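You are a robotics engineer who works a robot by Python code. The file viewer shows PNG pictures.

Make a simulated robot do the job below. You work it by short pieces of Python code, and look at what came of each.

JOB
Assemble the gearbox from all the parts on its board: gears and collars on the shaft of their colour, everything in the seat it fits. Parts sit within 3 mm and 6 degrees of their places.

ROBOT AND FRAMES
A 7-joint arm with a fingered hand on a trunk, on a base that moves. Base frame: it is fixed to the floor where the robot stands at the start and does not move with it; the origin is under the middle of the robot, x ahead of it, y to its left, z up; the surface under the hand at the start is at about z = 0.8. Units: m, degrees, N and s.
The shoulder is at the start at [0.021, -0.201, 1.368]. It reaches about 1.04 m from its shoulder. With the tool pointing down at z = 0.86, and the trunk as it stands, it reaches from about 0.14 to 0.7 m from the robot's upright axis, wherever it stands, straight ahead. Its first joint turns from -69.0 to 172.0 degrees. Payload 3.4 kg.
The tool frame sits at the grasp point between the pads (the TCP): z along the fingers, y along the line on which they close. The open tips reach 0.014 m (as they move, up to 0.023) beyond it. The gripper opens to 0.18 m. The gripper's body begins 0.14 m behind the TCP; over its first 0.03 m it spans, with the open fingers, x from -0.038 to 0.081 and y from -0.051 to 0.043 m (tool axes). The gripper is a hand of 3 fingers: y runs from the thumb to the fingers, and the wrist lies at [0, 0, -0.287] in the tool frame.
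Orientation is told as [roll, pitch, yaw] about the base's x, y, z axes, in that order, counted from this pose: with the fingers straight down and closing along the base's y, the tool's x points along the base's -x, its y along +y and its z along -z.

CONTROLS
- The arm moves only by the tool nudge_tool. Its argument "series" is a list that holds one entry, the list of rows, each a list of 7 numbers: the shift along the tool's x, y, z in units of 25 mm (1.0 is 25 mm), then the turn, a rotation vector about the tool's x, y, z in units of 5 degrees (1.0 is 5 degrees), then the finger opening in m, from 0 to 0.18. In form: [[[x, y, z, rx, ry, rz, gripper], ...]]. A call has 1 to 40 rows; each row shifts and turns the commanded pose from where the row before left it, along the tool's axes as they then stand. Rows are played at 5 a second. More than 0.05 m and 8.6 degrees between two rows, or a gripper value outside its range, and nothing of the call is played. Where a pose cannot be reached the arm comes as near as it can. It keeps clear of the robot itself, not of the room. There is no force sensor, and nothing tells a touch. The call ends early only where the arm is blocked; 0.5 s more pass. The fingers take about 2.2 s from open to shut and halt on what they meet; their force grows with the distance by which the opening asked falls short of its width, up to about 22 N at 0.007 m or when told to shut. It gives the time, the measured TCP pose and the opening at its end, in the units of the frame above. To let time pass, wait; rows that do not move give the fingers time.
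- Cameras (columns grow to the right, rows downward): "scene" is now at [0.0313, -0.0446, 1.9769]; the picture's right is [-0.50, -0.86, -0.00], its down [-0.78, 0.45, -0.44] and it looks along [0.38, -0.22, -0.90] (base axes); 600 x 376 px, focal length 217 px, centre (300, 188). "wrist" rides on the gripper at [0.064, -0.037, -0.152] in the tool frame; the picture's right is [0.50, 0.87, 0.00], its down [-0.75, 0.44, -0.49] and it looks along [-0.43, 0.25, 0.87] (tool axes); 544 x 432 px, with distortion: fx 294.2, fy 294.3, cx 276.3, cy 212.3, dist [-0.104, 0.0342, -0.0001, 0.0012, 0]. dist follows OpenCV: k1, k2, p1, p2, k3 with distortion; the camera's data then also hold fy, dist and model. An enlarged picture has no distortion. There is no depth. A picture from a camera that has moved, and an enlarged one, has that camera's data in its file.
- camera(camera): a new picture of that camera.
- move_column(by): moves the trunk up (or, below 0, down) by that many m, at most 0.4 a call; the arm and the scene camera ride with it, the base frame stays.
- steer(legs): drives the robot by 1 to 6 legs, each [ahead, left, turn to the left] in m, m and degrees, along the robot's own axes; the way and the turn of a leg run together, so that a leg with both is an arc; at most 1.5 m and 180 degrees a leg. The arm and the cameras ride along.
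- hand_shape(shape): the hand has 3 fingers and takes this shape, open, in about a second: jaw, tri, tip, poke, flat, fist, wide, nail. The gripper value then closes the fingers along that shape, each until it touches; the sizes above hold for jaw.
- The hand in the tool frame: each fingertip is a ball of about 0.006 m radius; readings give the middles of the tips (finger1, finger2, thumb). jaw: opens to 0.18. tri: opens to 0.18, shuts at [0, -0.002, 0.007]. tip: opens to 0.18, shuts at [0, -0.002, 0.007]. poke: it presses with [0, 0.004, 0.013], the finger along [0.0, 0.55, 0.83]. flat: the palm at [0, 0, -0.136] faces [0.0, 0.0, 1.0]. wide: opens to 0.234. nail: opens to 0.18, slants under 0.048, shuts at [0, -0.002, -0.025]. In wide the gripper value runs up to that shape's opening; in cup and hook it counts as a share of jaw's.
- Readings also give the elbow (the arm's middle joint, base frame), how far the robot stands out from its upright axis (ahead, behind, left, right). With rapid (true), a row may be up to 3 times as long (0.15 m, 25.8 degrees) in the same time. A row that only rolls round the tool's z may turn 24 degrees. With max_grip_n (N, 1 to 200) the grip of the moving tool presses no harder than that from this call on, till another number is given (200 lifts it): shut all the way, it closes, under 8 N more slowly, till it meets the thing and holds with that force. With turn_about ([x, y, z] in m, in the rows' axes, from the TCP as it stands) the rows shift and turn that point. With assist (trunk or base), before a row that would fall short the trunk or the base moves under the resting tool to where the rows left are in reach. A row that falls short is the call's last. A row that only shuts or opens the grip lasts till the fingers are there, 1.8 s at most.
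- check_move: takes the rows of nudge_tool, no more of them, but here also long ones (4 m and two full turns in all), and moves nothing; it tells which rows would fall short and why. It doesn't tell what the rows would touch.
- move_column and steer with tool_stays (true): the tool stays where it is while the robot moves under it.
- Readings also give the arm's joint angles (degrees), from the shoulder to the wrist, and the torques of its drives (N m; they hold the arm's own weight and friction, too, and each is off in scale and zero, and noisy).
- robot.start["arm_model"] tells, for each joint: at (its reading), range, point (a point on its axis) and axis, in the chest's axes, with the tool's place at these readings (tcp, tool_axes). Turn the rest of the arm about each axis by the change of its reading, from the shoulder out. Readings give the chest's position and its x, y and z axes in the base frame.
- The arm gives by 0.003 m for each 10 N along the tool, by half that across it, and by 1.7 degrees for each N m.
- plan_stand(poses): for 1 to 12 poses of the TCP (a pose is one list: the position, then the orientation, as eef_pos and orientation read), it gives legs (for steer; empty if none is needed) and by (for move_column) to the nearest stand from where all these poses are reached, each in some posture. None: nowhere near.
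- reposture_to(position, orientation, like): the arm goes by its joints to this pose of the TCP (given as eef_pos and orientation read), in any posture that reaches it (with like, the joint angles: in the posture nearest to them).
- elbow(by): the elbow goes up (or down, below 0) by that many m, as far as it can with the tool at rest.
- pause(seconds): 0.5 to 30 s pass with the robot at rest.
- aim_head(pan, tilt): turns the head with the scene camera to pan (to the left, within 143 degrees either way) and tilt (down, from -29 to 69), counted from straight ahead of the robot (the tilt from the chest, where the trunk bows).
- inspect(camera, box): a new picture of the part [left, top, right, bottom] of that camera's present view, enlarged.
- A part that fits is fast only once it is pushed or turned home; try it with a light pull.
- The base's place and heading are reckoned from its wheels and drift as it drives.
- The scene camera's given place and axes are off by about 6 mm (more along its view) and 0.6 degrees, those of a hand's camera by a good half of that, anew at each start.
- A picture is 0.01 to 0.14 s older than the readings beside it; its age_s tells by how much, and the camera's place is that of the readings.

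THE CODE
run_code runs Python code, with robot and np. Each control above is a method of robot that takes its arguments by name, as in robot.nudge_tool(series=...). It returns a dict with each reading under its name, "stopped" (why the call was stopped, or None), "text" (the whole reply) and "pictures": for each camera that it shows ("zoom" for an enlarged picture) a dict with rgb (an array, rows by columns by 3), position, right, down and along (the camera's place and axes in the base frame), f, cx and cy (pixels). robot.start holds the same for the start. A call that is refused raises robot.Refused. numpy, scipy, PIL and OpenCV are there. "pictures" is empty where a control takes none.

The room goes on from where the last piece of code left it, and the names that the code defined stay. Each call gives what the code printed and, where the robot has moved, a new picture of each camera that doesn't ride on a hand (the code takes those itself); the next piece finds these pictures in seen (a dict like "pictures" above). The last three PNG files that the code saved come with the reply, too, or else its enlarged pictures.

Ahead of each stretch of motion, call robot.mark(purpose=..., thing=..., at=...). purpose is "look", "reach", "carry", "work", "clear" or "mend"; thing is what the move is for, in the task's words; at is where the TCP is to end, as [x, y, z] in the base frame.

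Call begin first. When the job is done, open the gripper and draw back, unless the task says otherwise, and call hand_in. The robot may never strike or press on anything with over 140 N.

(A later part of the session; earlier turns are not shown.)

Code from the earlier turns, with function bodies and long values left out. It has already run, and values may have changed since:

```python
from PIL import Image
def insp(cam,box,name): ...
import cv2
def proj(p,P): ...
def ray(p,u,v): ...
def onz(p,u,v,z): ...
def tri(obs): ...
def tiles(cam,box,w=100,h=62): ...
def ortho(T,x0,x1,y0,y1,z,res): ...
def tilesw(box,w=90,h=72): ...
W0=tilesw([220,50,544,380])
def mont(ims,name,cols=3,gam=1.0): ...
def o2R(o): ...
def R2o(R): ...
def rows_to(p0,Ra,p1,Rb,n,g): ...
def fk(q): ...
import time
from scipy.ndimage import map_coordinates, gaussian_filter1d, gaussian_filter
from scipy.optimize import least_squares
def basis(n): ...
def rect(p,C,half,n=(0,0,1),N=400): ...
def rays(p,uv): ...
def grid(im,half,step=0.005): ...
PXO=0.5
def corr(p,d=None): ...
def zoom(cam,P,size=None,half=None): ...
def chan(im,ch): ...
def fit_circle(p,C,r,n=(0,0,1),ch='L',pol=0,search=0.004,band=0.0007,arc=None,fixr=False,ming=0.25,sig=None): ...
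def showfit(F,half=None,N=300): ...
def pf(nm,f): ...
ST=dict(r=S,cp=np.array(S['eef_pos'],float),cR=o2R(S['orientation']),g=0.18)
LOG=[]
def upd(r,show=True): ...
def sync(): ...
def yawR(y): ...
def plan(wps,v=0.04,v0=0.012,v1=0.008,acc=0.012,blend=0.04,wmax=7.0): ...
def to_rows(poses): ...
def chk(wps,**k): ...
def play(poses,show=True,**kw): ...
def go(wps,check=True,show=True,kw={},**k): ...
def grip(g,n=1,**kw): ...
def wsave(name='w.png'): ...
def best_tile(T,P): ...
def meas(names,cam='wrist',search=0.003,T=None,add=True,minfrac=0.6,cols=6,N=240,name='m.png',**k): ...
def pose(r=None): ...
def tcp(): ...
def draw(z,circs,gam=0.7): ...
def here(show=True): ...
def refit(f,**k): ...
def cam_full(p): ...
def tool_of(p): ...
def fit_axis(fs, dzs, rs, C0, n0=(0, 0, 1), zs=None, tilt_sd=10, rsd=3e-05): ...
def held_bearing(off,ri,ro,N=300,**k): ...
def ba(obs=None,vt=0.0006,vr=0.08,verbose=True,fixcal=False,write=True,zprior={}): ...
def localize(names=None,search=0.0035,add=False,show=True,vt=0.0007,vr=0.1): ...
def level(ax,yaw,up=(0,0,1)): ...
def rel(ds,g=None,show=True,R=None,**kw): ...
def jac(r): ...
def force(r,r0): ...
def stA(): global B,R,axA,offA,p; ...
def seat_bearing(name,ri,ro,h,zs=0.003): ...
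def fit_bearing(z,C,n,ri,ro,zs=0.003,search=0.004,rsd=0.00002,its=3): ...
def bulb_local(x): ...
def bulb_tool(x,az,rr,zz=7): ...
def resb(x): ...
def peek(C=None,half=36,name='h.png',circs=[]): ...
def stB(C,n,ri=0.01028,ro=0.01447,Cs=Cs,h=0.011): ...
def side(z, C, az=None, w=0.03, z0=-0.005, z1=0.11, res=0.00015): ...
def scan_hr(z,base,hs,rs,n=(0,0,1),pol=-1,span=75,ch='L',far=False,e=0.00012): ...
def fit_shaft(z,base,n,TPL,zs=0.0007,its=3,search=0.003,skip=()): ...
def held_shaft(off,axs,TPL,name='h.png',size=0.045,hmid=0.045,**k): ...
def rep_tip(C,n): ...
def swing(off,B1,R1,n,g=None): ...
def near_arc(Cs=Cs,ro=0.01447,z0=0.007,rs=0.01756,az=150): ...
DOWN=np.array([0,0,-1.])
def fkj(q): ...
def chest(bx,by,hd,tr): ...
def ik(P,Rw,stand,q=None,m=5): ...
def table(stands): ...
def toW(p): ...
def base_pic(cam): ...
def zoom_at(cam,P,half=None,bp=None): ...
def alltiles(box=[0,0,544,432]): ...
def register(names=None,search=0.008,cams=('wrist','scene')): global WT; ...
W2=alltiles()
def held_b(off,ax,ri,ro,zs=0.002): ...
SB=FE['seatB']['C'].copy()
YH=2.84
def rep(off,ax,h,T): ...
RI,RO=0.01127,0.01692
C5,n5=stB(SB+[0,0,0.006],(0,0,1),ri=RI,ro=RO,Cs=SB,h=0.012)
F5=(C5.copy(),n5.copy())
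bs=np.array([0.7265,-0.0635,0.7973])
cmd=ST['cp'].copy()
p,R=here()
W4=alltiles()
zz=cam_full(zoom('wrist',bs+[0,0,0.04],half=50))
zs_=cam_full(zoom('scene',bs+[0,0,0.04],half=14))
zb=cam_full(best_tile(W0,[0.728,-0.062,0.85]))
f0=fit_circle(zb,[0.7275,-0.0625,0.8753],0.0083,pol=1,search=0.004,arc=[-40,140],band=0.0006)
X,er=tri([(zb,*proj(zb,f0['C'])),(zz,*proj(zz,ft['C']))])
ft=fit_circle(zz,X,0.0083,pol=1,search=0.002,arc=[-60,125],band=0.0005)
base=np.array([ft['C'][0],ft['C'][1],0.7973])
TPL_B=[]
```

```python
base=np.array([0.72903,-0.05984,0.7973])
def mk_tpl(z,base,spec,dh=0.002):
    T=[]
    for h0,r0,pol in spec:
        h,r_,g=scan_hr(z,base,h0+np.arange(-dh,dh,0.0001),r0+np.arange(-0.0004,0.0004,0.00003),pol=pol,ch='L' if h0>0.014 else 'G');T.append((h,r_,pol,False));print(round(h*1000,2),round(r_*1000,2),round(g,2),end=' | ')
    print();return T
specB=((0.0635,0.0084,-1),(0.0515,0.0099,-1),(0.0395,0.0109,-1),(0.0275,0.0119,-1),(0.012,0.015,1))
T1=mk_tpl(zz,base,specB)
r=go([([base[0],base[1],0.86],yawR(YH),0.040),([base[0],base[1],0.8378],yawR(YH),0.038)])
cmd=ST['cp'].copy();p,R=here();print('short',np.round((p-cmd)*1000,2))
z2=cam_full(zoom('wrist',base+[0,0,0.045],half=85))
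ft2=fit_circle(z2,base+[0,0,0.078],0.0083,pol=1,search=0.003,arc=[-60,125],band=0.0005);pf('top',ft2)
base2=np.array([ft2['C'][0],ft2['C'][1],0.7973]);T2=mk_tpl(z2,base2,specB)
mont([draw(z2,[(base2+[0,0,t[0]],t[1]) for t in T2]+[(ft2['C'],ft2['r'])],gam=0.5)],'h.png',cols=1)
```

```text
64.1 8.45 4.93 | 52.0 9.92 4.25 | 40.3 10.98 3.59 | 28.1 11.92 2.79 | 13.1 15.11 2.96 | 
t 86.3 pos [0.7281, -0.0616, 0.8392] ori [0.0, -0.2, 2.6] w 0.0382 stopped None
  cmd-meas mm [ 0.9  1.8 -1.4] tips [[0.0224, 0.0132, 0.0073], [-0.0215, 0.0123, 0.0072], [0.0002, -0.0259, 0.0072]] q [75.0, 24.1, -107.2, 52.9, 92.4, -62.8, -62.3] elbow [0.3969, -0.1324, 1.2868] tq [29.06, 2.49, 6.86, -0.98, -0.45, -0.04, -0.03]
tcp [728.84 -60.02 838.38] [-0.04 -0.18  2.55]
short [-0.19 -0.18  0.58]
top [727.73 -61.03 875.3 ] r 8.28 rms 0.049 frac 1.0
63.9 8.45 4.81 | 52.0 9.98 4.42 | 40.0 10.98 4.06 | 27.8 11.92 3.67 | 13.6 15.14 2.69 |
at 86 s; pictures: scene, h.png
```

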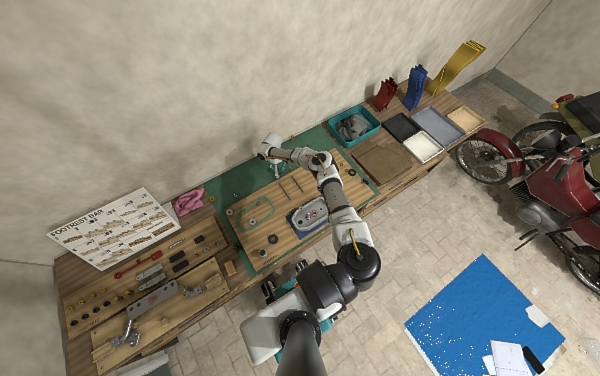

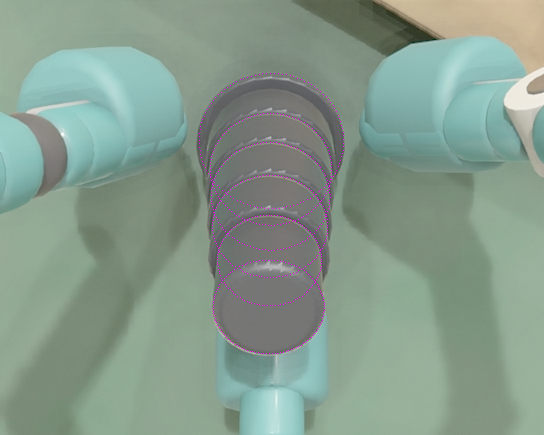

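```python
TPL_B=[(0.0640,0.00845,-1,False),(0.0520,0.00995,-1,False),(0.0401,0.01097,-1,False),(0.0280,0.01192,-1,False),(0.0133,0.01512,0,False),(0.078,0.0083,0,True)]
off0=R.T@(base2-p)
r=grip(0.0,max_grip_n=18);p,R=here()
offS,axS=held_shaft(off0,DOWN,TPL_B,name='h0.png')
robot.mark(purpose='carry',thing='black shaft',at=[0.3846,-0.113,0.87])
C4,n4=F5;Rg=level(axS,YH,up=n4);pg=C4+n4*0.035-Rg@offS;print(pg,R2o(Rg))
r=go([(p+[0,0,0.05],R),([0.62,-0.10,0.95],None),(pg+[0.03,-0.008,0.04],Rg),(pg,Rg)],v0=0.006)
cmd=ST['cp'].copy();p,R=localize();print('short',np.round((p-cmd)*1000,2));wsave()
offS,axS=held_shaft(offS,axS,TPL_B,name='h0.png')
z=cam_full(zoom('wrist',C4,size=0.028))
f1b=fit_circle(z,C4,RI,n=n4,ch='RB',pol=1,search=0.002,band=0.0007,fixr=True);f2b=fit_circle(z,f1b['C'],RO,n=n4,ch='RB',pol=-1,search=0,band=0.0007,fixr=True);pf('i',f1b);pf('o',f2b);print(np.round(C4*1000,2))
Image.fromarray(draw(z,[(C4,RO,n4),(C4,RI,n4)])).save('h.png')
```

```text
t 87.7 pos [0.728, -0.0617, 0.839] ori [0.0, -0.2, 2.6] w 0.0211 stopped None
  cmd-meas mm [ 0.8  1.7 -0.6] tips [[0.0126, 0.0085, 0.0078], [-0.0121, 0.0068, 0.0066], [0.0002, -0.016, 0.0066]] q [75.0, 24.1, -107.2, 52.8, 92.4, -62.8, -62.3] elbow [0.3969, -0.1324, 1.2868] tq [29.11, 2.01, 7.02, -0.67, -0.43, 0.16, -0.06]
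tcp [728.79 -60.12 838.16] [-0.03 -0.16  2.53]
tip in hand mm [ 0.86 -0.69 40.76] axis deg [0.03 0.66] rms 0.04 6
[ 0.38527122 -0.12902793  0.91994501] [11.65893364 -0.49319479  2.80246289]
t 91.8 pos [0.3842, -0.1328, 0.9206] ori [11.8, -0.4, 3.3] w 0.0215 stopped None
  cmd-meas mm [ 1.1  3.8 -0.7] tips [[0.0126, 0.0085, 0.0078], [-0.0122, 0.0077, 0.006], [0.0001, -0.0153, 0.0054]] q [79.7, 83.3, -113.9, 131.2, 73.4, -57.1, -43.8] elbow [0.1199, -0.3791, 1.3693] tq [10.85, 3.17, 8.62, 2.78, -0.47, 0.37, 0.0]
loc {'rimA': 0.3, 'rimB': 0.2, 'rimC': 0.1, 'rimD': 0.1, 'rimE': 0.1, 'rimF': 0.3, 'rimG': 0.2, 'dowN': 0.2, 'gseat': 0.2} dv [-2.1 -1.5 -0.2] [ 0.01  0.   -0.  ] 
 tcp [ 384.3  -132.57  918.91] [11.72 -0.18  3.3 ]
short [-0.97 -3.54 -1.03]
tip in hand mm [ 0.65 -1.04 40.8 ] axis deg [0.98 1.66] rms 0.053 6
i [ 384.51 -114.89  845.51] r 11.27 rms 0.062 frac 0.54
o [ 384.39 -114.97  845.49] r 16.92 rms 0.063 frac 0.53
[ 384.38 -114.82  845.52]
at 92 s; pictures: scene, w.png, h0.png, h.png
```

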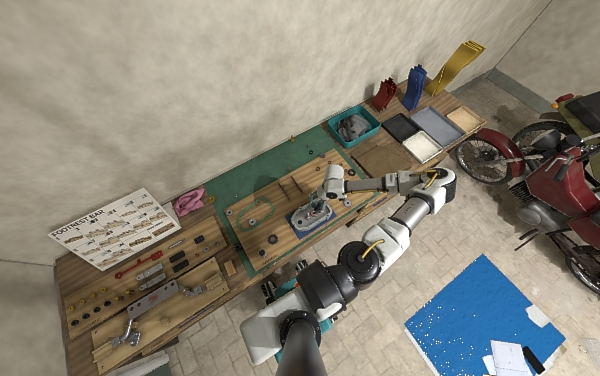

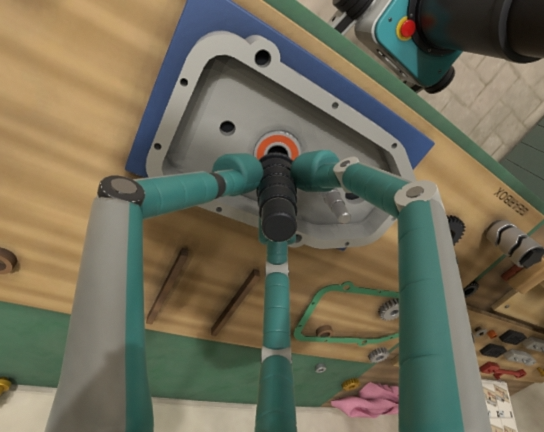

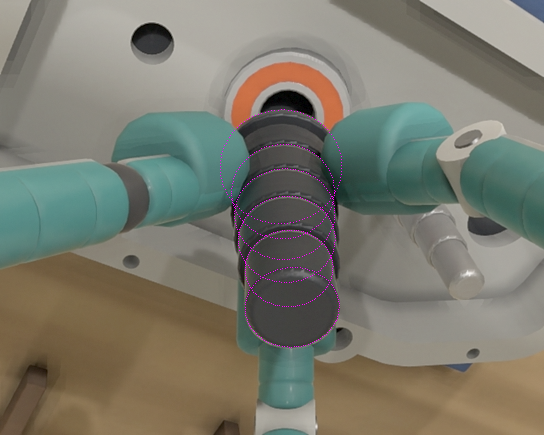

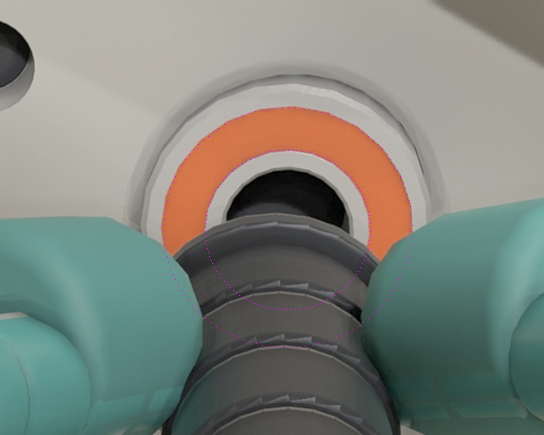

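```python
Rg=level(axS,YH,up=n4);pg=C4+n4*0.0035-Rg@offS
r=go([(pg+0.016*n4,Rg),(pg,Rg)],v1=0.004,v=0.012)
cmd=ST['cp'].copy();p,R=localize();print('short',np.round((p-cmd)*1000,2));REF=LOG[-1]
offS,axS=held_shaft(offS,axS,TPL_B,name='h0.png',size=0.04);B=rep_tip(C4,n4)
```

```text
t 92.8 pos [0.3846, -0.1227, 0.8906] ori [12.5, -0.1, 2.9] w 0.0215 stopped None
  cmd-meas mm [ 1.2 -0.6 -1.6] tips [[0.0126, 0.0085, 0.0078], [-0.0122, 0.0077, 0.006], [0.0001, -0.0153, 0.0054]] q [76.3, 80.2, -115.1, 128.4, 70.8, -52.9, -41.8] elbow [0.137, -0.3749, 1.3621] tq [11.73, 3.8, 8.26, 2.97, -0.4, 0.35, -0.01]
loc {'rimA': 0.4, 'rimB': 0.1, 'rimC': 0.2, 'rimD': 0.2, 'rimE': 0.2, 'rimG': 0.4, 'dowN': 0.2, 'dowF': 0.1, 'gseat': 0.3} dv [-1.9 -0.1 -1.1] [ 0.07  0.03 -0.01] 
 tcp [ 386.31 -122.82  889.17] [12.5   0.07  2.82]
short [0.56 0.53 0.19]
tip in hand mm [ 0.52 -1.11 40.76] axis deg [1.08 1.71] rms 0.041 5
tip-target lateral [0.98 0.39 0.07] along 3.61 shaft tilt [ -0.48 -10.82]
at 93 s; pictures: scene, h0.png
```

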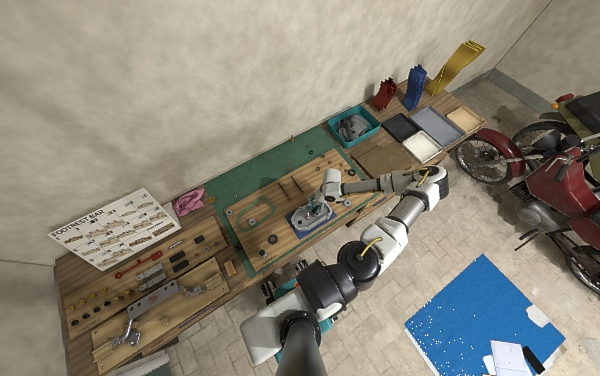

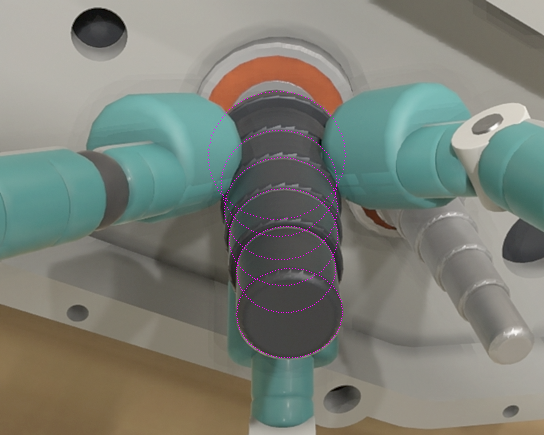

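```python
robot.mark(purpose='work',thing='black shaft',at=[0.3846,-0.113,0.868])
c=np.array([-0.98,-0.39,-0.07])
r=rel([c-1.2*n4,c-3.2*n4,c-5.5*n4,c-8.5*n4,c-11*n4,c-12.6*n4]);cmd=ST['cp'].copy();cR=ST['cR'].copy()
p,R=localize();print(force(LOG[-1],REF),'short',np.round((p-cmd)*1000,2))
offS,axS=held_shaft(offS,axS,TPL_B,name='h0.png',size=0.04);B=rep_tip(C4,n4)
```

```text
t 94.4 pos [0.3846, -0.1224, 0.8782] ori [12.6, 0.0, 2.9] w 0.0215 stopped None
  cmd-meas mm [ 0.7  1.6 -1.5] tips [[0.0126, 0.0085, 0.0078], [-0.0122, 0.0077, 0.006], [0.0001, -0.0153, 0.0054]] q [74.9, 79.1, -115.5, 127.3, 69.5, -51.4, -41.2] elbow [0.1427, -0.3751, 1.3585] tq [12.0, 4.01, 8.28, 3.01, -0.48, 0.48, -0.01]
loc {'rimA': 0.4, 'rimB': 0.2, 'rimC': 0.2, 'rimD': 0.1, 'rimE': 0.1, 'rimG': 0.3, 'dowN': 0.2, 'dowF': 0.2, 'gseat': 0.3} dv [-1.1 -2.2 -1.2] [ 0.03 -0.03  0.08] 
 tcp [ 385.81 -121.19  877.01] [12.53  0.07  2.78]
[-0.5 -0.2  0.1] short [ 0.48 -0.39  0.28]
tip in hand mm [ 0.8  -1.1  40.63] axis deg [0.66 1.75] rms 0.04 5
tip-target lateral [ 0.2  -0.31 -0.06] along -8.5 shaft tilt [ -0.07 -10.8 ]
at 94 s; pictures: scene, h0.png
```

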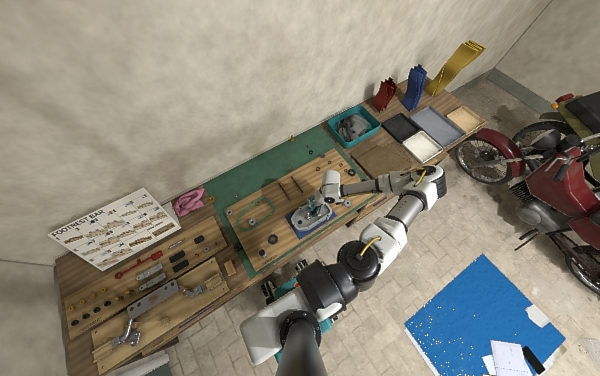

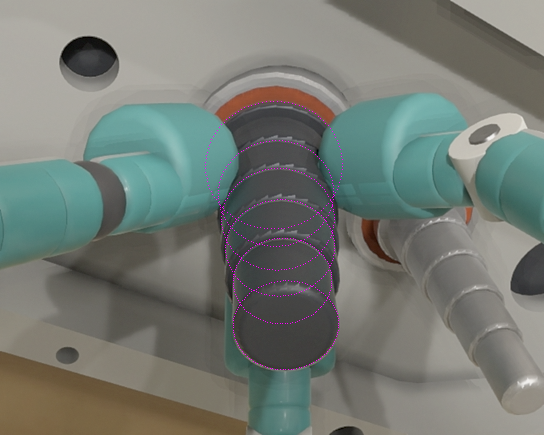

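```python
ST['cp']=cmd.copy();ST['cR']=cR.copy()
up=np.array([0,np.sin(np.radians(4)),np.cos(np.radians(4))])
r=play(swing(offS,SB+[-0.0003,-0.0003,-0.002],level(axS,YH,up=up),7));cmd=ST['cp'].copy();cR=ST['cR'].copy()
p,R=localize();print(force(LOG[-1],REF),'short',np.round((p-cmd)*1000,2))
offS,axS=held_shaft(offS,axS,TPL_B,name='h0.png',size=0.04);B=rep_tip(SB,np.array([0,0,1.]))
near_arc(Cs=SB,ro=RO,z0=0.006,rs=0.02003,az=-147)
```

```text
t 96.4 pos [0.3844, -0.1113, 0.8766] ori [-2.2, 0.7, 2.6] w 0.0213 stopped None
  cmd-meas mm [ 1.2  0.5 -0.4] tips [[0.0126, 0.0085, 0.0078], [-0.0103, 0.0076, 0.0075], [0.0001, -0.0153, 0.0054]] q [77.5, 70.2, -120.8, 131.6, 55.1, -65.4, -21.3] elbow [0.1965, -0.3536, 1.3434] tq [13.43, 2.68, 7.86, 4.27, -0.63, 0.2, -0.03]
loc {'rimA': 0.4, 'rimB': 0.1, 'rimC': 0.3, 'rimD': 0.2, 'rimE': 0.2, 'rimG': 0.1, 'dowN': 0.3, 'dowF': 0.2, 'gseat': 0.3, 'seatD': 0.2} dv [-1.3 -1.  -0.2] [ 0.05 -0.05 -0.02] 
 tcp [ 386.15 -110.7   875.95] [-2.29  0.86  2.6 ]
[ 0.4  0.  -4. ] short [ 0.55  0.09 -0.22]
tip in hand mm [ 0.99 -1.43 40.59] axis deg [0.52 2.42] rms 0.037 6
tip-target lateral [ 0.06 -0.58  0.  ] along -2.17 shaft tilt [0.12 4.72]
orange arc [-0.36 -0.18  6.  ] frac 1.0 -> top height if level and centred 4.45
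at 96 s; pictures: scene, h0.png, h.png
```

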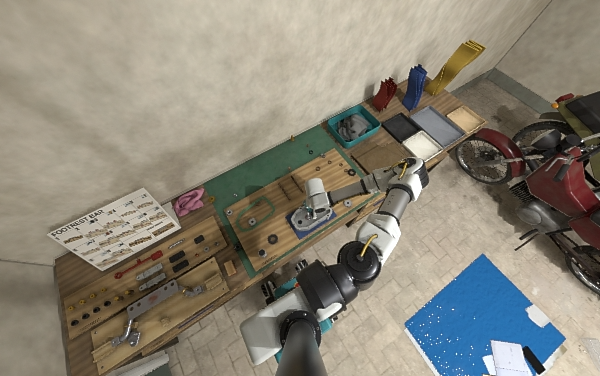

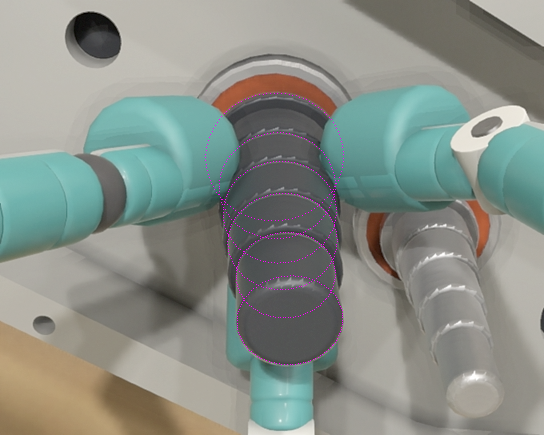

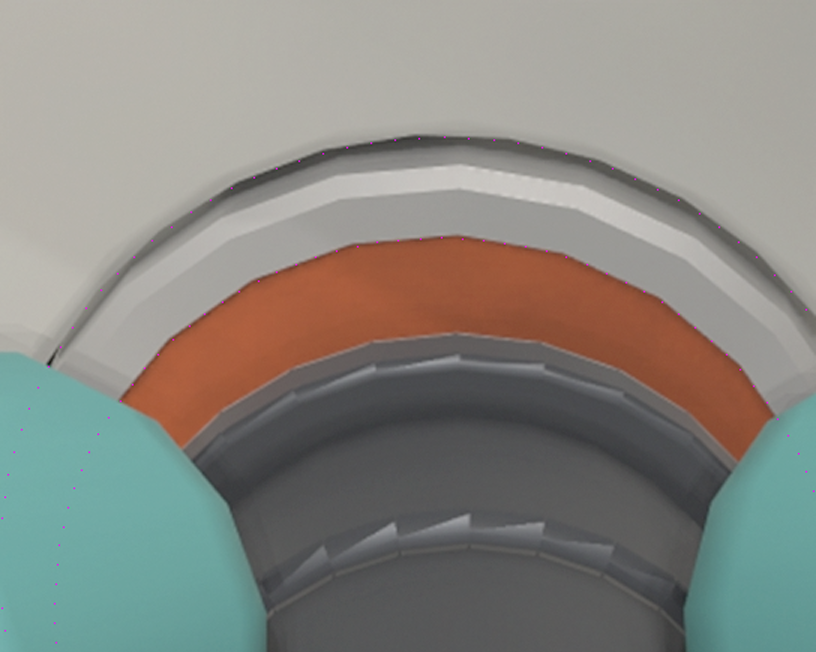

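```python
ST['cp']=cmd.copy();ST['cR']=cR.copy();Rv=level(axS,YH)
P1=swing(offS,SB+[-0.0003,0,-0.006],Rv,3);e=P1[-1][0]
r=play(P1+[(e+[0,0,-d],Rv,0.0) for d in(0.0025,0.005,0.008,0.011,0.013)]);cmd=ST['cp'].copy();cR=ST['cR'].copy()
p,R=localize();print(force(LOG[-1],REF),'short',np.round((p-cmd)*1000,2))
offS,axS=held_shaft(offS,axS,TPL_B,name='h0.png',size=0.04,zs=0.002);B=rep_tip(SB,np.array([0,0,1.]))
near_arc(Cs=SB,ro=RO,z0=0.004,rs=0.02003,az=-147)
```

```text
t 98.4 pos [0.3834, -0.113, 0.8685] ori [2.3, 0.2, 2.8] w 0.0222 stopped None
  cmd-meas mm [ 2.3 -0.5 -9.3] tips [[0.0126, 0.0085, 0.0078], [-0.0105, 0.007, 0.0061], [0.0001, -0.0153, 0.0054]] q [76.5, 72.5, -120.2, 129.4, 57.6, -59.4, -26.6] elbow [0.184, -0.3615, 1.344] tq [7.03, 2.38, 2.94, 1.62, 0.41, 1.15, -0.09]
loc {'rimA': 0.4, 'rimB': 0.1, 'rimC': 0.2, 'rimD': 0.2, 'rimE': 0.2, 'rimG': 0.2, 'dowN': 0.4, 'dowF': 0.2, 'gseat': 0.3, 'seatD': 0.2} dv [-2.3 -0.6 -0.8] [ 0.02 -0.03 -0.  ] 
 tcp [ 386.35 -113.02  868.01] [2.31 0.44 2.79]
[-1.5 -2.9 18.7] short [0.65 0.45 8.77]
tip in hand mm [ 1.52 -1.83 38.71] axis deg [0.43 2.45] rms 0.042 6
tip-target lateral [-0.09 -0.12  0.  ] along -8.36 shaft tilt [0.   0.14]
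orange arc [0.08 0.04 4.  ] frac 1.0 -> top height if level and centred 4.27
at 98 s; pictures: scene, h0.png, h.png
```

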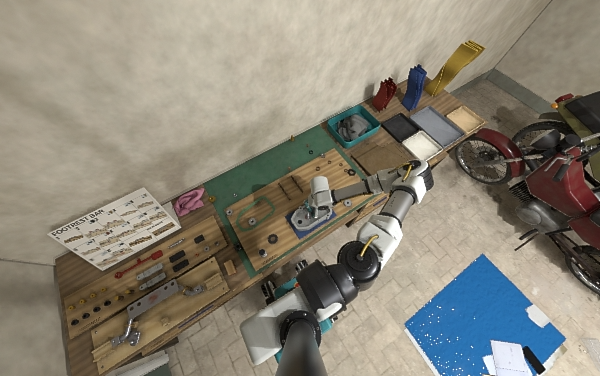

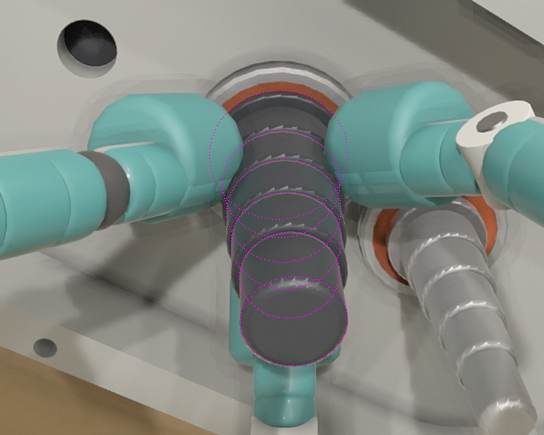

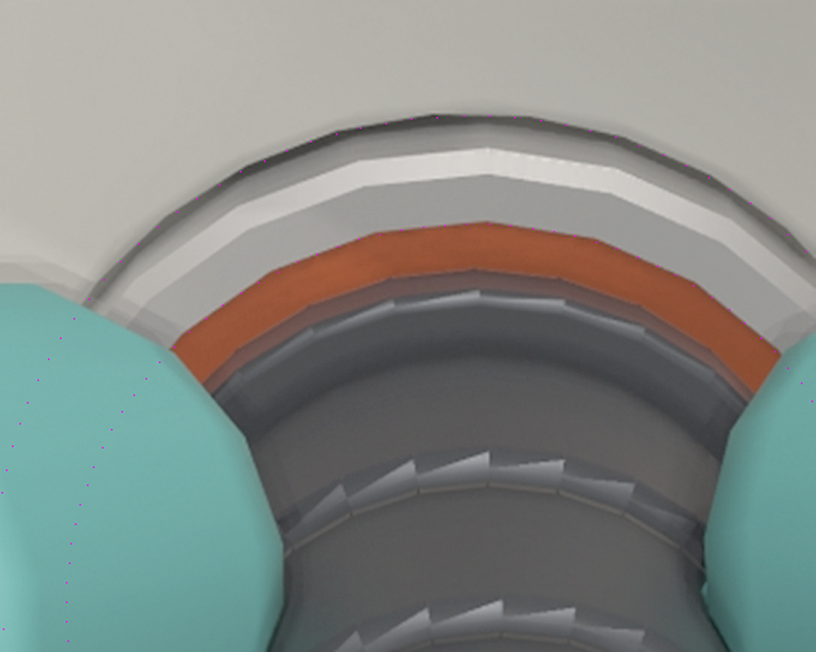

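```python
GE=dict(b28=([0.3765,0.1535,0.823],0.0131,W2),b25=([0.4995,-0.4615,0.823],0.0121,W0),b19=([0.434,0.336,0.809],0.0101,W2),s24=([0.3439,-0.3206,0.823],0.0061,W0),s15=([0.695,-0.3743,0.823],0.0091,W0),s18=([0.637,0.302,0.823],0.0081,W2),s21=([0.519,0.209,0.823],0.0071,W4),gg=([0.77,0.36,0.809],0.0075,W2))
def stitched(T,C,half,n=(0,0,1),N=400):
    a,b,n=basis(n);s=np.linspace(half,-half,N);A,B_=np.meshgrid(s,s,indexing='ij');P=np.array(C)+A[...,None]*a+B_[...,None]*b
    out=np.zeros((N,N,3),np.uint8);best=np.full((N,N),-1.)
    for t in T:
        q=cam_full(t);uv=(proj(q,P)-PXO).astype(np.float32);H,W=q['rgb'].shape[:2]
        m_=np.minimum(np.minimum(uv[...,0],W-1-uv[...,0]),np.minimum(uv[...,1],H-1-uv[...,1]));k=(m_>best)&(m_>=0)
        if k.any(): out[k]=cv2.remap(q['rgb'],uv[...,0],uv[...,1],cv2.INTER_CUBIC)[k];best[k]=m_[k]
    return out
ims=[grid(stitched(T,C,0.04,N=440),0.04) for k,(C,r_,T) in GE.items()]
mont(ims,'m.png',cols=4,gam=0.6)
```

```text
at 98 s; pictures: m.png
```

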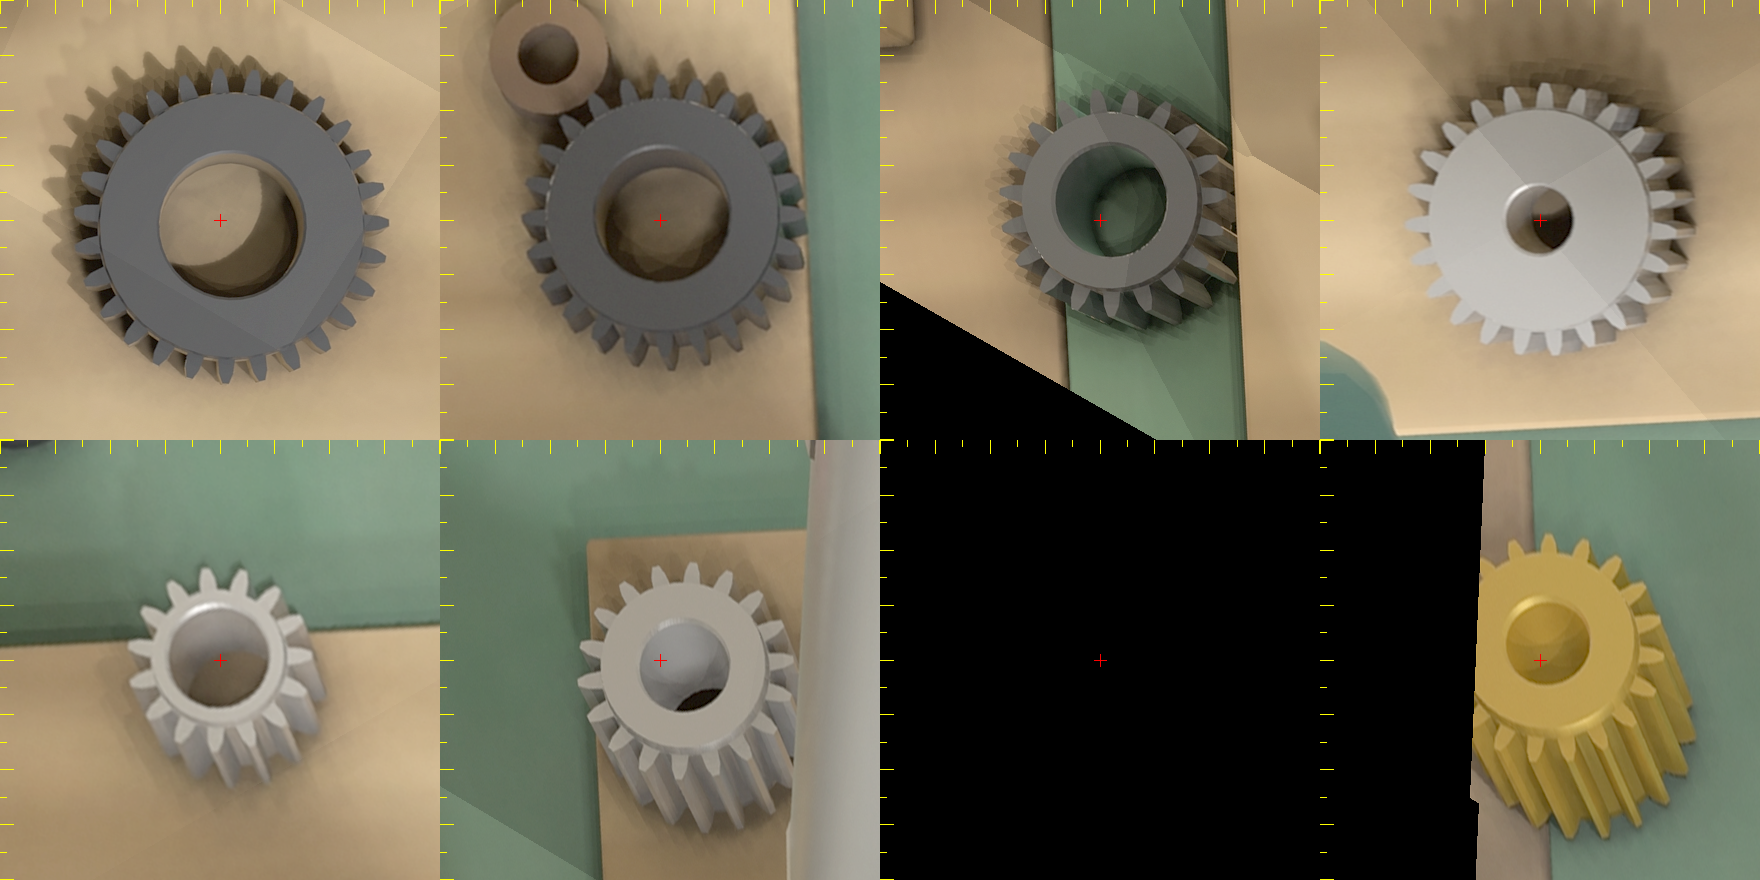

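View /workdir/runs/start0/m.png

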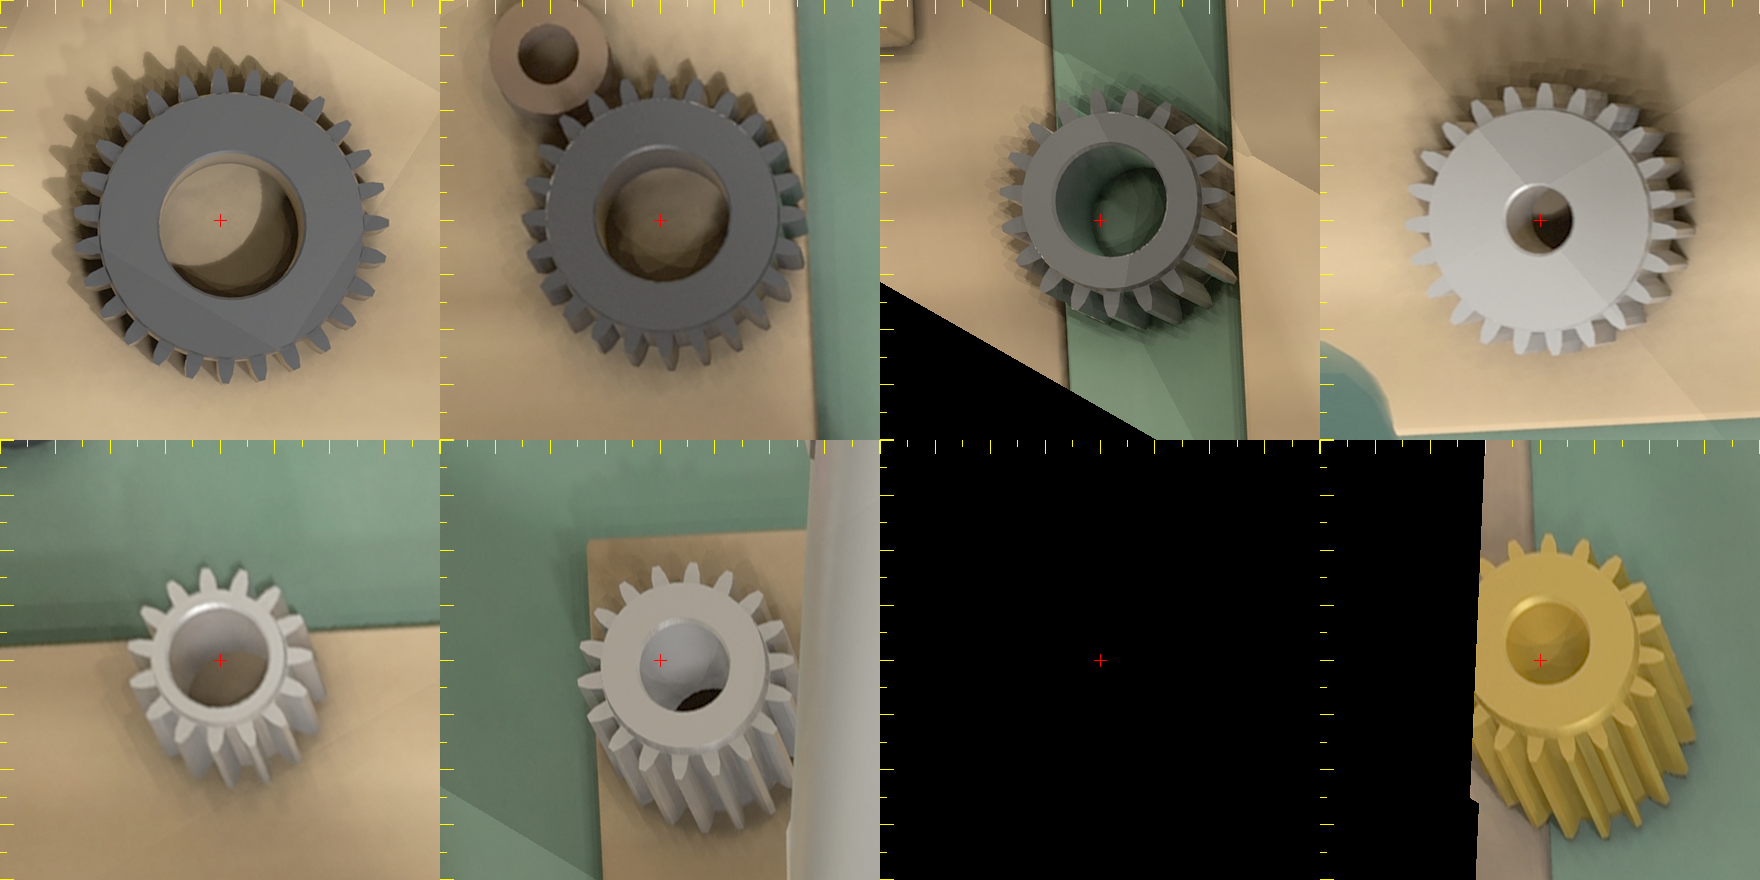

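```python
robot.mark(purpose='clear',thing='black shaft',at=[0.386,-0.113,0.94])
ST['cp']=cmd.copy();ST['cR']=cR.copy();e=cmd+[0,0,0.0095]
r=play([(cmd+[0,0,0.005],cR,0.0),(e,cR,0.0),(e,cR,0.045)],show=False)
robot.mark(purpose='reach',thing='black gear, 27 teeth',at=[0.3756,0.1513,0.827])
g0=np.array([0.3756,0.1513,0.823])
r=go([([e[0],e[1],0.942],yawR(YH),0.045),([0.378,0.10,0.94],None,0.068),(g0+[0,0,0.045],None,0.068)],v0=0.008,blend=0.018)
cmd=ST['cp'].copy();p,R=here();print('short',np.round((p-cmd)*1000,2));wsave();REF=LOG[-1]
z=cam_full(zoom('wrist',g0,size=0.036));im=grid(rect(z,g0,0.033,N=900),0.033)
Image.fromarray((255*(im/255.)**.55).astype(np.uint8)).save('m.png')
```

```text
t 102.9 pos [0.3735, 0.1503, 0.8684] ori [0.0, 0.0, 2.7] w 0.0684 stopped None
  cmd-meas mm [ 2.1  1.  -0.4] tips [[0.0357, 0.0201, 0.0074], [-0.0353, 0.0197, 0.0069], [-0.0005, -0.0401, 0.0075]] q [72.1, 34.0, -116.1, 129.4, 54.1, -74.0, 11.5] elbow [0.3634, -0.1924, 1.2754] tq [18.31, 0.92, 7.72, 4.21, -0.48, 0.14, 0.01]
tcp [375.58 151.79 868.74] [-0.13 -0.02  2.72]
short [-0.02  0.49  0.74]
at 103 s; pictures: scene, w.png, m.png
```

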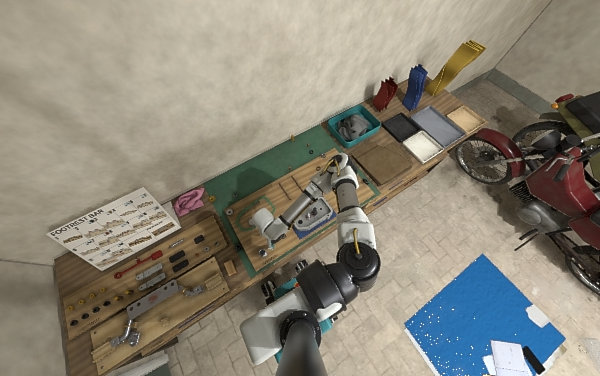

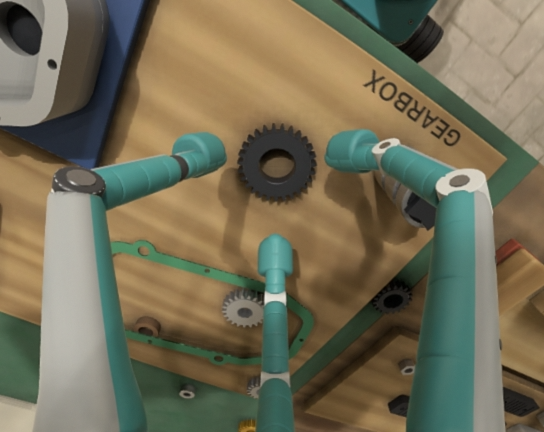

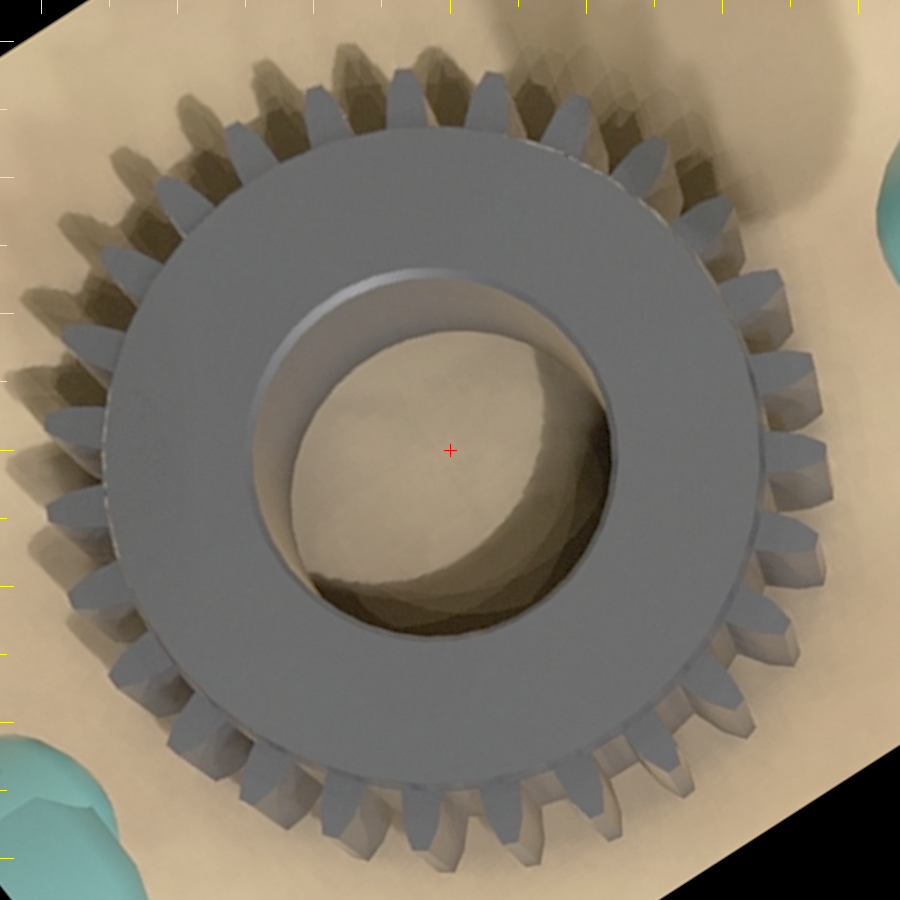

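```python
def gear_model(N,rb,bottom=True):
    # points (radius, angle, height under the top face) and in-plane normals, in mm
    P=[];Nn=[];K=[]
    for k in range(N):
        a=2*np.pi*k/N;er=np.array([np.cos(a),np.sin(a)]);et=np.array([-er[1],er[0]])
        for dr,hw,sl in((-1.6,1.38,0.1),(-0.7,1.27,0.15),(0.2,1.08,0.3),(1.0,0.8,0.35)):
            for s in(-1,1):
                P.append(list((N+dr)*er+s*hw*et)+[-TD]);n=s*et+sl*er;Nn.append(list(n/np.linalg.norm(n))+[0]);K.append(0)
        for s in(-0.25,0.25): P.append(list((N+TIP)*er+s*et)+[-TD]);Nn.append(list(er)+[0]);K.append(1)
    for a in np.radians(np.arange(0,360,6.)):
        er=np.array([np.cos(a),np.sin(a)]);P.append(list(rb*1000*er)+[-0.5]);Nn.append(list(er)+[0]);K.append(2)
    return np.array(P)/1000,np.array(Nn),np.array(K)
TD=0.8;TIP=1.6
def fit_gear(z,C,n,N,rb,ph=None,search=0.003,zs=0.001,tilt_sd=3,bore=True,its=5,sector=None):
    a,b,n0=basis(n);C0=np.array(C,float);P,Nn,K=gear_model(N,rb)
    if not bore: P,Nn,K=P[K<2],Nn[K<2],K[K<2]
    I=np.sqrt(z['rgb'].astype(float)+5)*16;px=np.linalg.norm(C0-z['position'])/z['f'];I=np.stack([gaussian_filter(I[...,c],0.8) for c in range(3)],-1)
    teal=(z['rgb'][...,1].astype(int)-z['rgb'][...,0]>28)&(z['rgb'][...,2].astype(int)-z['rgb'][...,0]>22);teal=cv2.dilate(teal.astype(np.uint8),np.ones((7,7)))>0
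    H,W=teal.shape
    def samp(X):
        uv=proj(z,X)-PXO;c=[uv[...,1].ravel(),uv[...,0].ravel()]
        v=np.stack([map_coordinates(I[...,k],c,order=1,mode='nearest') for k in range(3)],-1).reshape(X.shape[:-1]+(3,))
        ok=(uv[...,0]>1)&(uv[...,0]<W-2)&(uv[...,1]>1)&(uv[...,1]<H-2)&~teal[np.clip(uv[...,1].round().astype(int),0,H-1),np.clip(uv[...,0].round().astype(int),0,W-1)]
        return v,ok
    def frame(x):
        nn=n0+x[3]*a+x[4]*b;aa,bb,nn=basis(nn);c,s=np.cos(x[5]),np.sin(x[5]);return C0+x[:3],np.stack([c*aa+s*bb,-s*aa+c*bb,nn],1)
    x=np.zeros(6);x[5]=0 if ph is None else ph
    # coarse: gradient images on the tooth plane
    res_=0.0001;half=(N+2.5)/1000+search;M=int(2*half/res_)+1;s=np.linspace(-half,half,M);A,B_=np.meshgrid(s,s,indexing='ij')
    V,ok=samp(C0-TD/1000*n0+A[...,None]*a+B_[...,None]*b);V=np.stack([gaussian_filter(V[...,c],1.5) for c in range(3)],-1);Ga,Gb=np.gradient(V,axis=(0,1));Ga*=ok[...,None];Gb*=ok[...,None]
    best=(-1,);sh=np.arange(-int(search/res_),int(search/res_)+1,2);m=K<2
    for phi in(np.arange(0,1,1/24)*2*np.pi/N if ph is None else ph+np.arange(-3,4)/24*2*np.pi/N):
        c,s_=np.cos(phi),np.sin(phi);R2=np.array([[c,-s_],[s_,c]]);Q=P[m,:2]@R2.T;Nq=Nn[m,:2]@R2.T;ij=np.round((Q+half)/res_).astype(int)
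        i=np.clip(ij[:,0]+sh[:,None,None],0,M-1);j=np.clip(ij[:,1]+sh[None,:,None],0,M-1)
        g=np.sqrt(np.linalg.norm(Ga[i,j]*Nq[:,0,None]+Gb[i,j]*Nq[:,1,None],axis=-1)).mean(-1);k=np.unravel_index(g.argmax(),g.shape)
        if g[k]>best[0]: best=(g[k],sh[k[0]]*res_,sh[k[1]]*res_,phi)
    x[:3]=best[1]*a+best[2]*b;x[5]=best[3]
    for it in range(its):
        c,F=frame(x);X=c+P@F.T;D=Nn@F.T;band=0.0005 if it<2 else 0.0003;s=np.arange(-band,band+1e-9,0.00004)
        V,ok=samp(X[:,None]+D[:,None]*s[None,:,None]);g=np.linalg.norm(np.gradient(V,axis=1),axis=-1);k=g.argmax(1);gm=g.max(1)
        use=ok.all(1)&(k>0)&(k<len(s)-1);use&=gm>0.25*np.median(gm[use])
        E=X+D*s[k][:,None];d=E-z['position'];d=d[use]/np.linalg.norm(d[use],axis=1)[:,None];Pu,Nu,Ku=P[use],Nn[use],K[use]
        def res(y):
            c,F=frame(y[:6]);o=(z['position']-c)@F;dd=d@F;Y=o+dd*((Pu[:,2]-o[2])/dd[:,2])[:,None]
            e=((Y-Pu)*Nu).sum(1)-np.where(Ku==0,y[6],0)
            return np.concatenate([e/0.00008,[y[:3]@n0/zs*2,y[3]/np.radians(tilt_sd)*2,y[4]/np.radians(tilt_sd)*2,y[6]/0.00005]])
        f=lambda y:(lambda r_:np.concatenate([np.sign(r_[:-4])*np.sqrt(np.log1p(r_[:-4]**2)),r_[-4:]]))(res(y))
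        y=least_squares(f,list(x)+[0],x_scale=[.001]*3+[.01]*3+[.0001]).x;x=y[:6]
    c,F=frame(x);e=res(y)[:-4]*0.08
    im=(255*(z['rgb']/255.)**.6).astype(np.uint8)
    for u,v in proj(z,c+P@F.T)-PXO:
        if 0<=u<W-1 and 0<=v<H-1: im[int(round(v)),int(round(u))]=(255,0,255)
    return dict(C=c,F=F,n=F[:,2],ph=np.arctan2(F[1,0],F[0,0]),inl=(np.abs(e)<0.15).sum()/len(P),im=im,med={k:round(float(np.median(e[Ku==k])),3) for k in set(Ku.tolist())},N=N,rb=rb)
def pg_(nm,G): print(nm,np.round(G['C']*1000,2),'tilt',np.round(np.degrees(G['n'][:2]),2),'phase',round(np.degrees(G['ph'])%(360/G['N']),2),'inl',round(G['inl'],2),G['med'])
t0=time.time();G=fit_gear(z,g0,(0,0,1),27,0.0132,zs=0.0002,tilt_sd=3);pg_('b27',G);print(time.time()-t0)
G2=fit_gear(z,g0,(0,0,1),27,0.0132,zs=0.005,tilt_sd=3);pg_('b27 free',G2)
hh=scan_hr(z,G['C'],np.arange(-0.014,-0.009,0.0001),np.array([0.0132]),pol=-1,far=True,span=50);print('bore bottom',hh)
mont([G['im']],'m.png',cols=1)
```

```text
b27 [375.11 152.59 823.25] tilt [-0.3  -0.08] phase 4.57 inl 0.76 {0: -0.01, 1: 0.22, 2: -0.019}
2.4303975105285645
b27 free [374.62 152.28 824.74] tilt [-0.1   0.11] phase 4.55 inl 0.83 {0: -0.004, 1: 0.022, 2: -0.096}
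bore bottom (np.float64(-0.011300000000000017), np.float64(0.0132), np.float64(5.77441935204716))
at 103 s; pictures: m.png
```

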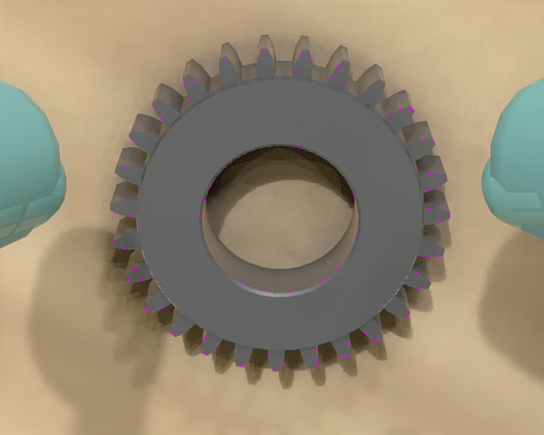

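View /workdir/runs/start0/m.png

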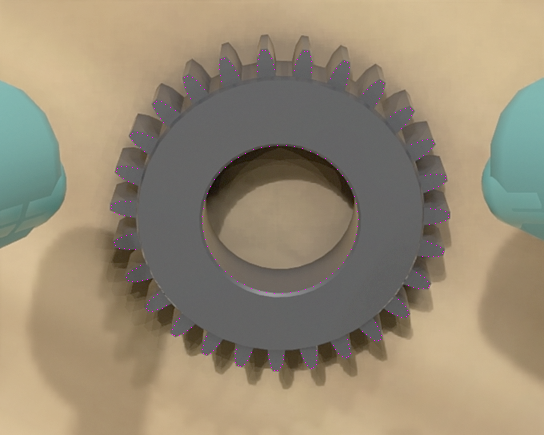

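```python
TIP=1.8
def nest_yaw(G,yaw):
    st=360/G['N'];gap=np.degrees(G['ph'])+st/2-30
    return gap+st*np.round((yaw-gap)/st)
def held_gear(Hd,zs=0.001,name='h.png',search=0.002,bore=True,newph=False,tilt_sd=3):
    p,R=ST['cp'],ST['cR'];N=Hd['N'];z=cam_full(zoom('wrist',p+R@Hd['off'],size=(N+6)/1000));p,R=tool_of(z)
    F=R@Hd['F'];a,b,n=basis(F[:,2]);ph=np.arctan2(F[:,0]@b,F[:,0]@a)
    G=fit_gear(z,p+R@Hd['off'],n,N,Hd['rb'],ph=None if newph else ph,zs=zs,search=search,bore=bore,tilt_sd=tilt_sd);Image.fromarray(G['im']).save(name)
    o=dict(Hd);o['off']=R.T@(G['C']-p);o['F']=R.T@G['F'];o['G']=G
    print('gear in hand',np.round(o['off']*1000,2),'axis',np.round(np.degrees(o['F'][:2,2]),2),'| world',end=' ');pg_('',G);return o
def to_hand(G,p,R): return dict(off=R.T@(G['C']-p),F=R.T@G['F'],N=G['N'],rb=G['rb'])
G=fit_gear(z,g0,(0,0,1),27,0.0132,zs=0.002,tilt_sd=0.3);pg_('b27',G)
y=nest_yaw(G,YH);print(y);pg=G['C']+[0,0,0.0044]
r=go([(pg+[0,0,0.014],yawR(y),0.067),(pg,yawR(y),0.065)],v1=0.006);cmd=ST['cp'].copy()
r=grip(0.0,max_grip_n=14);p,R=here();print('short',np.round((p-cmd)*1000,2))
Hd=held_gear(to_hand(G,p,R),zs=0.003,newph=True,search=0.003)
```

```text
b27 [375.01 152.52 823.56] tilt [-0.04  0.05] phase 4.57 inl 0.89 {0: -0.008, 1: 0.018, 2: -0.02}
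7.906346825430862
t 104.0 pos [0.3735, 0.1506, 0.8283] ori [0.1, 0.1, 8.0] w 0.065 stopped None
  cmd-meas mm [ 1.5  1.9 -0.3] tips [[0.0335, 0.0189, 0.0069], [-0.0332, 0.0186, 0.0073], [-0.0002, -0.0388, 0.0077]] q [69.0, 32.4, -118.5, 124.5, 50.6, -70.5, 5.7] elbow [0.3611, -0.1858, 1.2566] tq [18.31, 0.86, 7.05, 4.65, -0.5, 0.18, -0.05]
t 105.3 pos [0.3731, 0.1506, 0.8279] ori [0.1, 0.1, 8.0] w 0.0535 stopped None
  cmd-meas mm [1.9 1.9 0.1] tips [[0.0265, 0.015, 0.0069], [-0.0277, 0.0164, 0.0071], [-0.0004, -0.0311, 0.0058]] q [69.0, 32.5, -118.6, 124.5, 50.5, -70.5, 5.8] elbow [0.3614, -0.1864, 1.2528] tq [18.64, 0.72, 7.63, 4.66, -0.46, 0.21, -0.06]
tcp [375.68 153.38 826.97] [0.07 0.25 8.02]
short [ 0.67  0.86 -0.99]
gear in hand [-0.39  0.41  4.  ] axis [0.15 0.46] | world  [375.99 153.84 822.97] tilt [0.04 0.4 ] phase 4.65 inl 0.76 {0: -0.008, 1: 0.017, 2: -0.02}
at 105 s; pictures: scene, h.png
```

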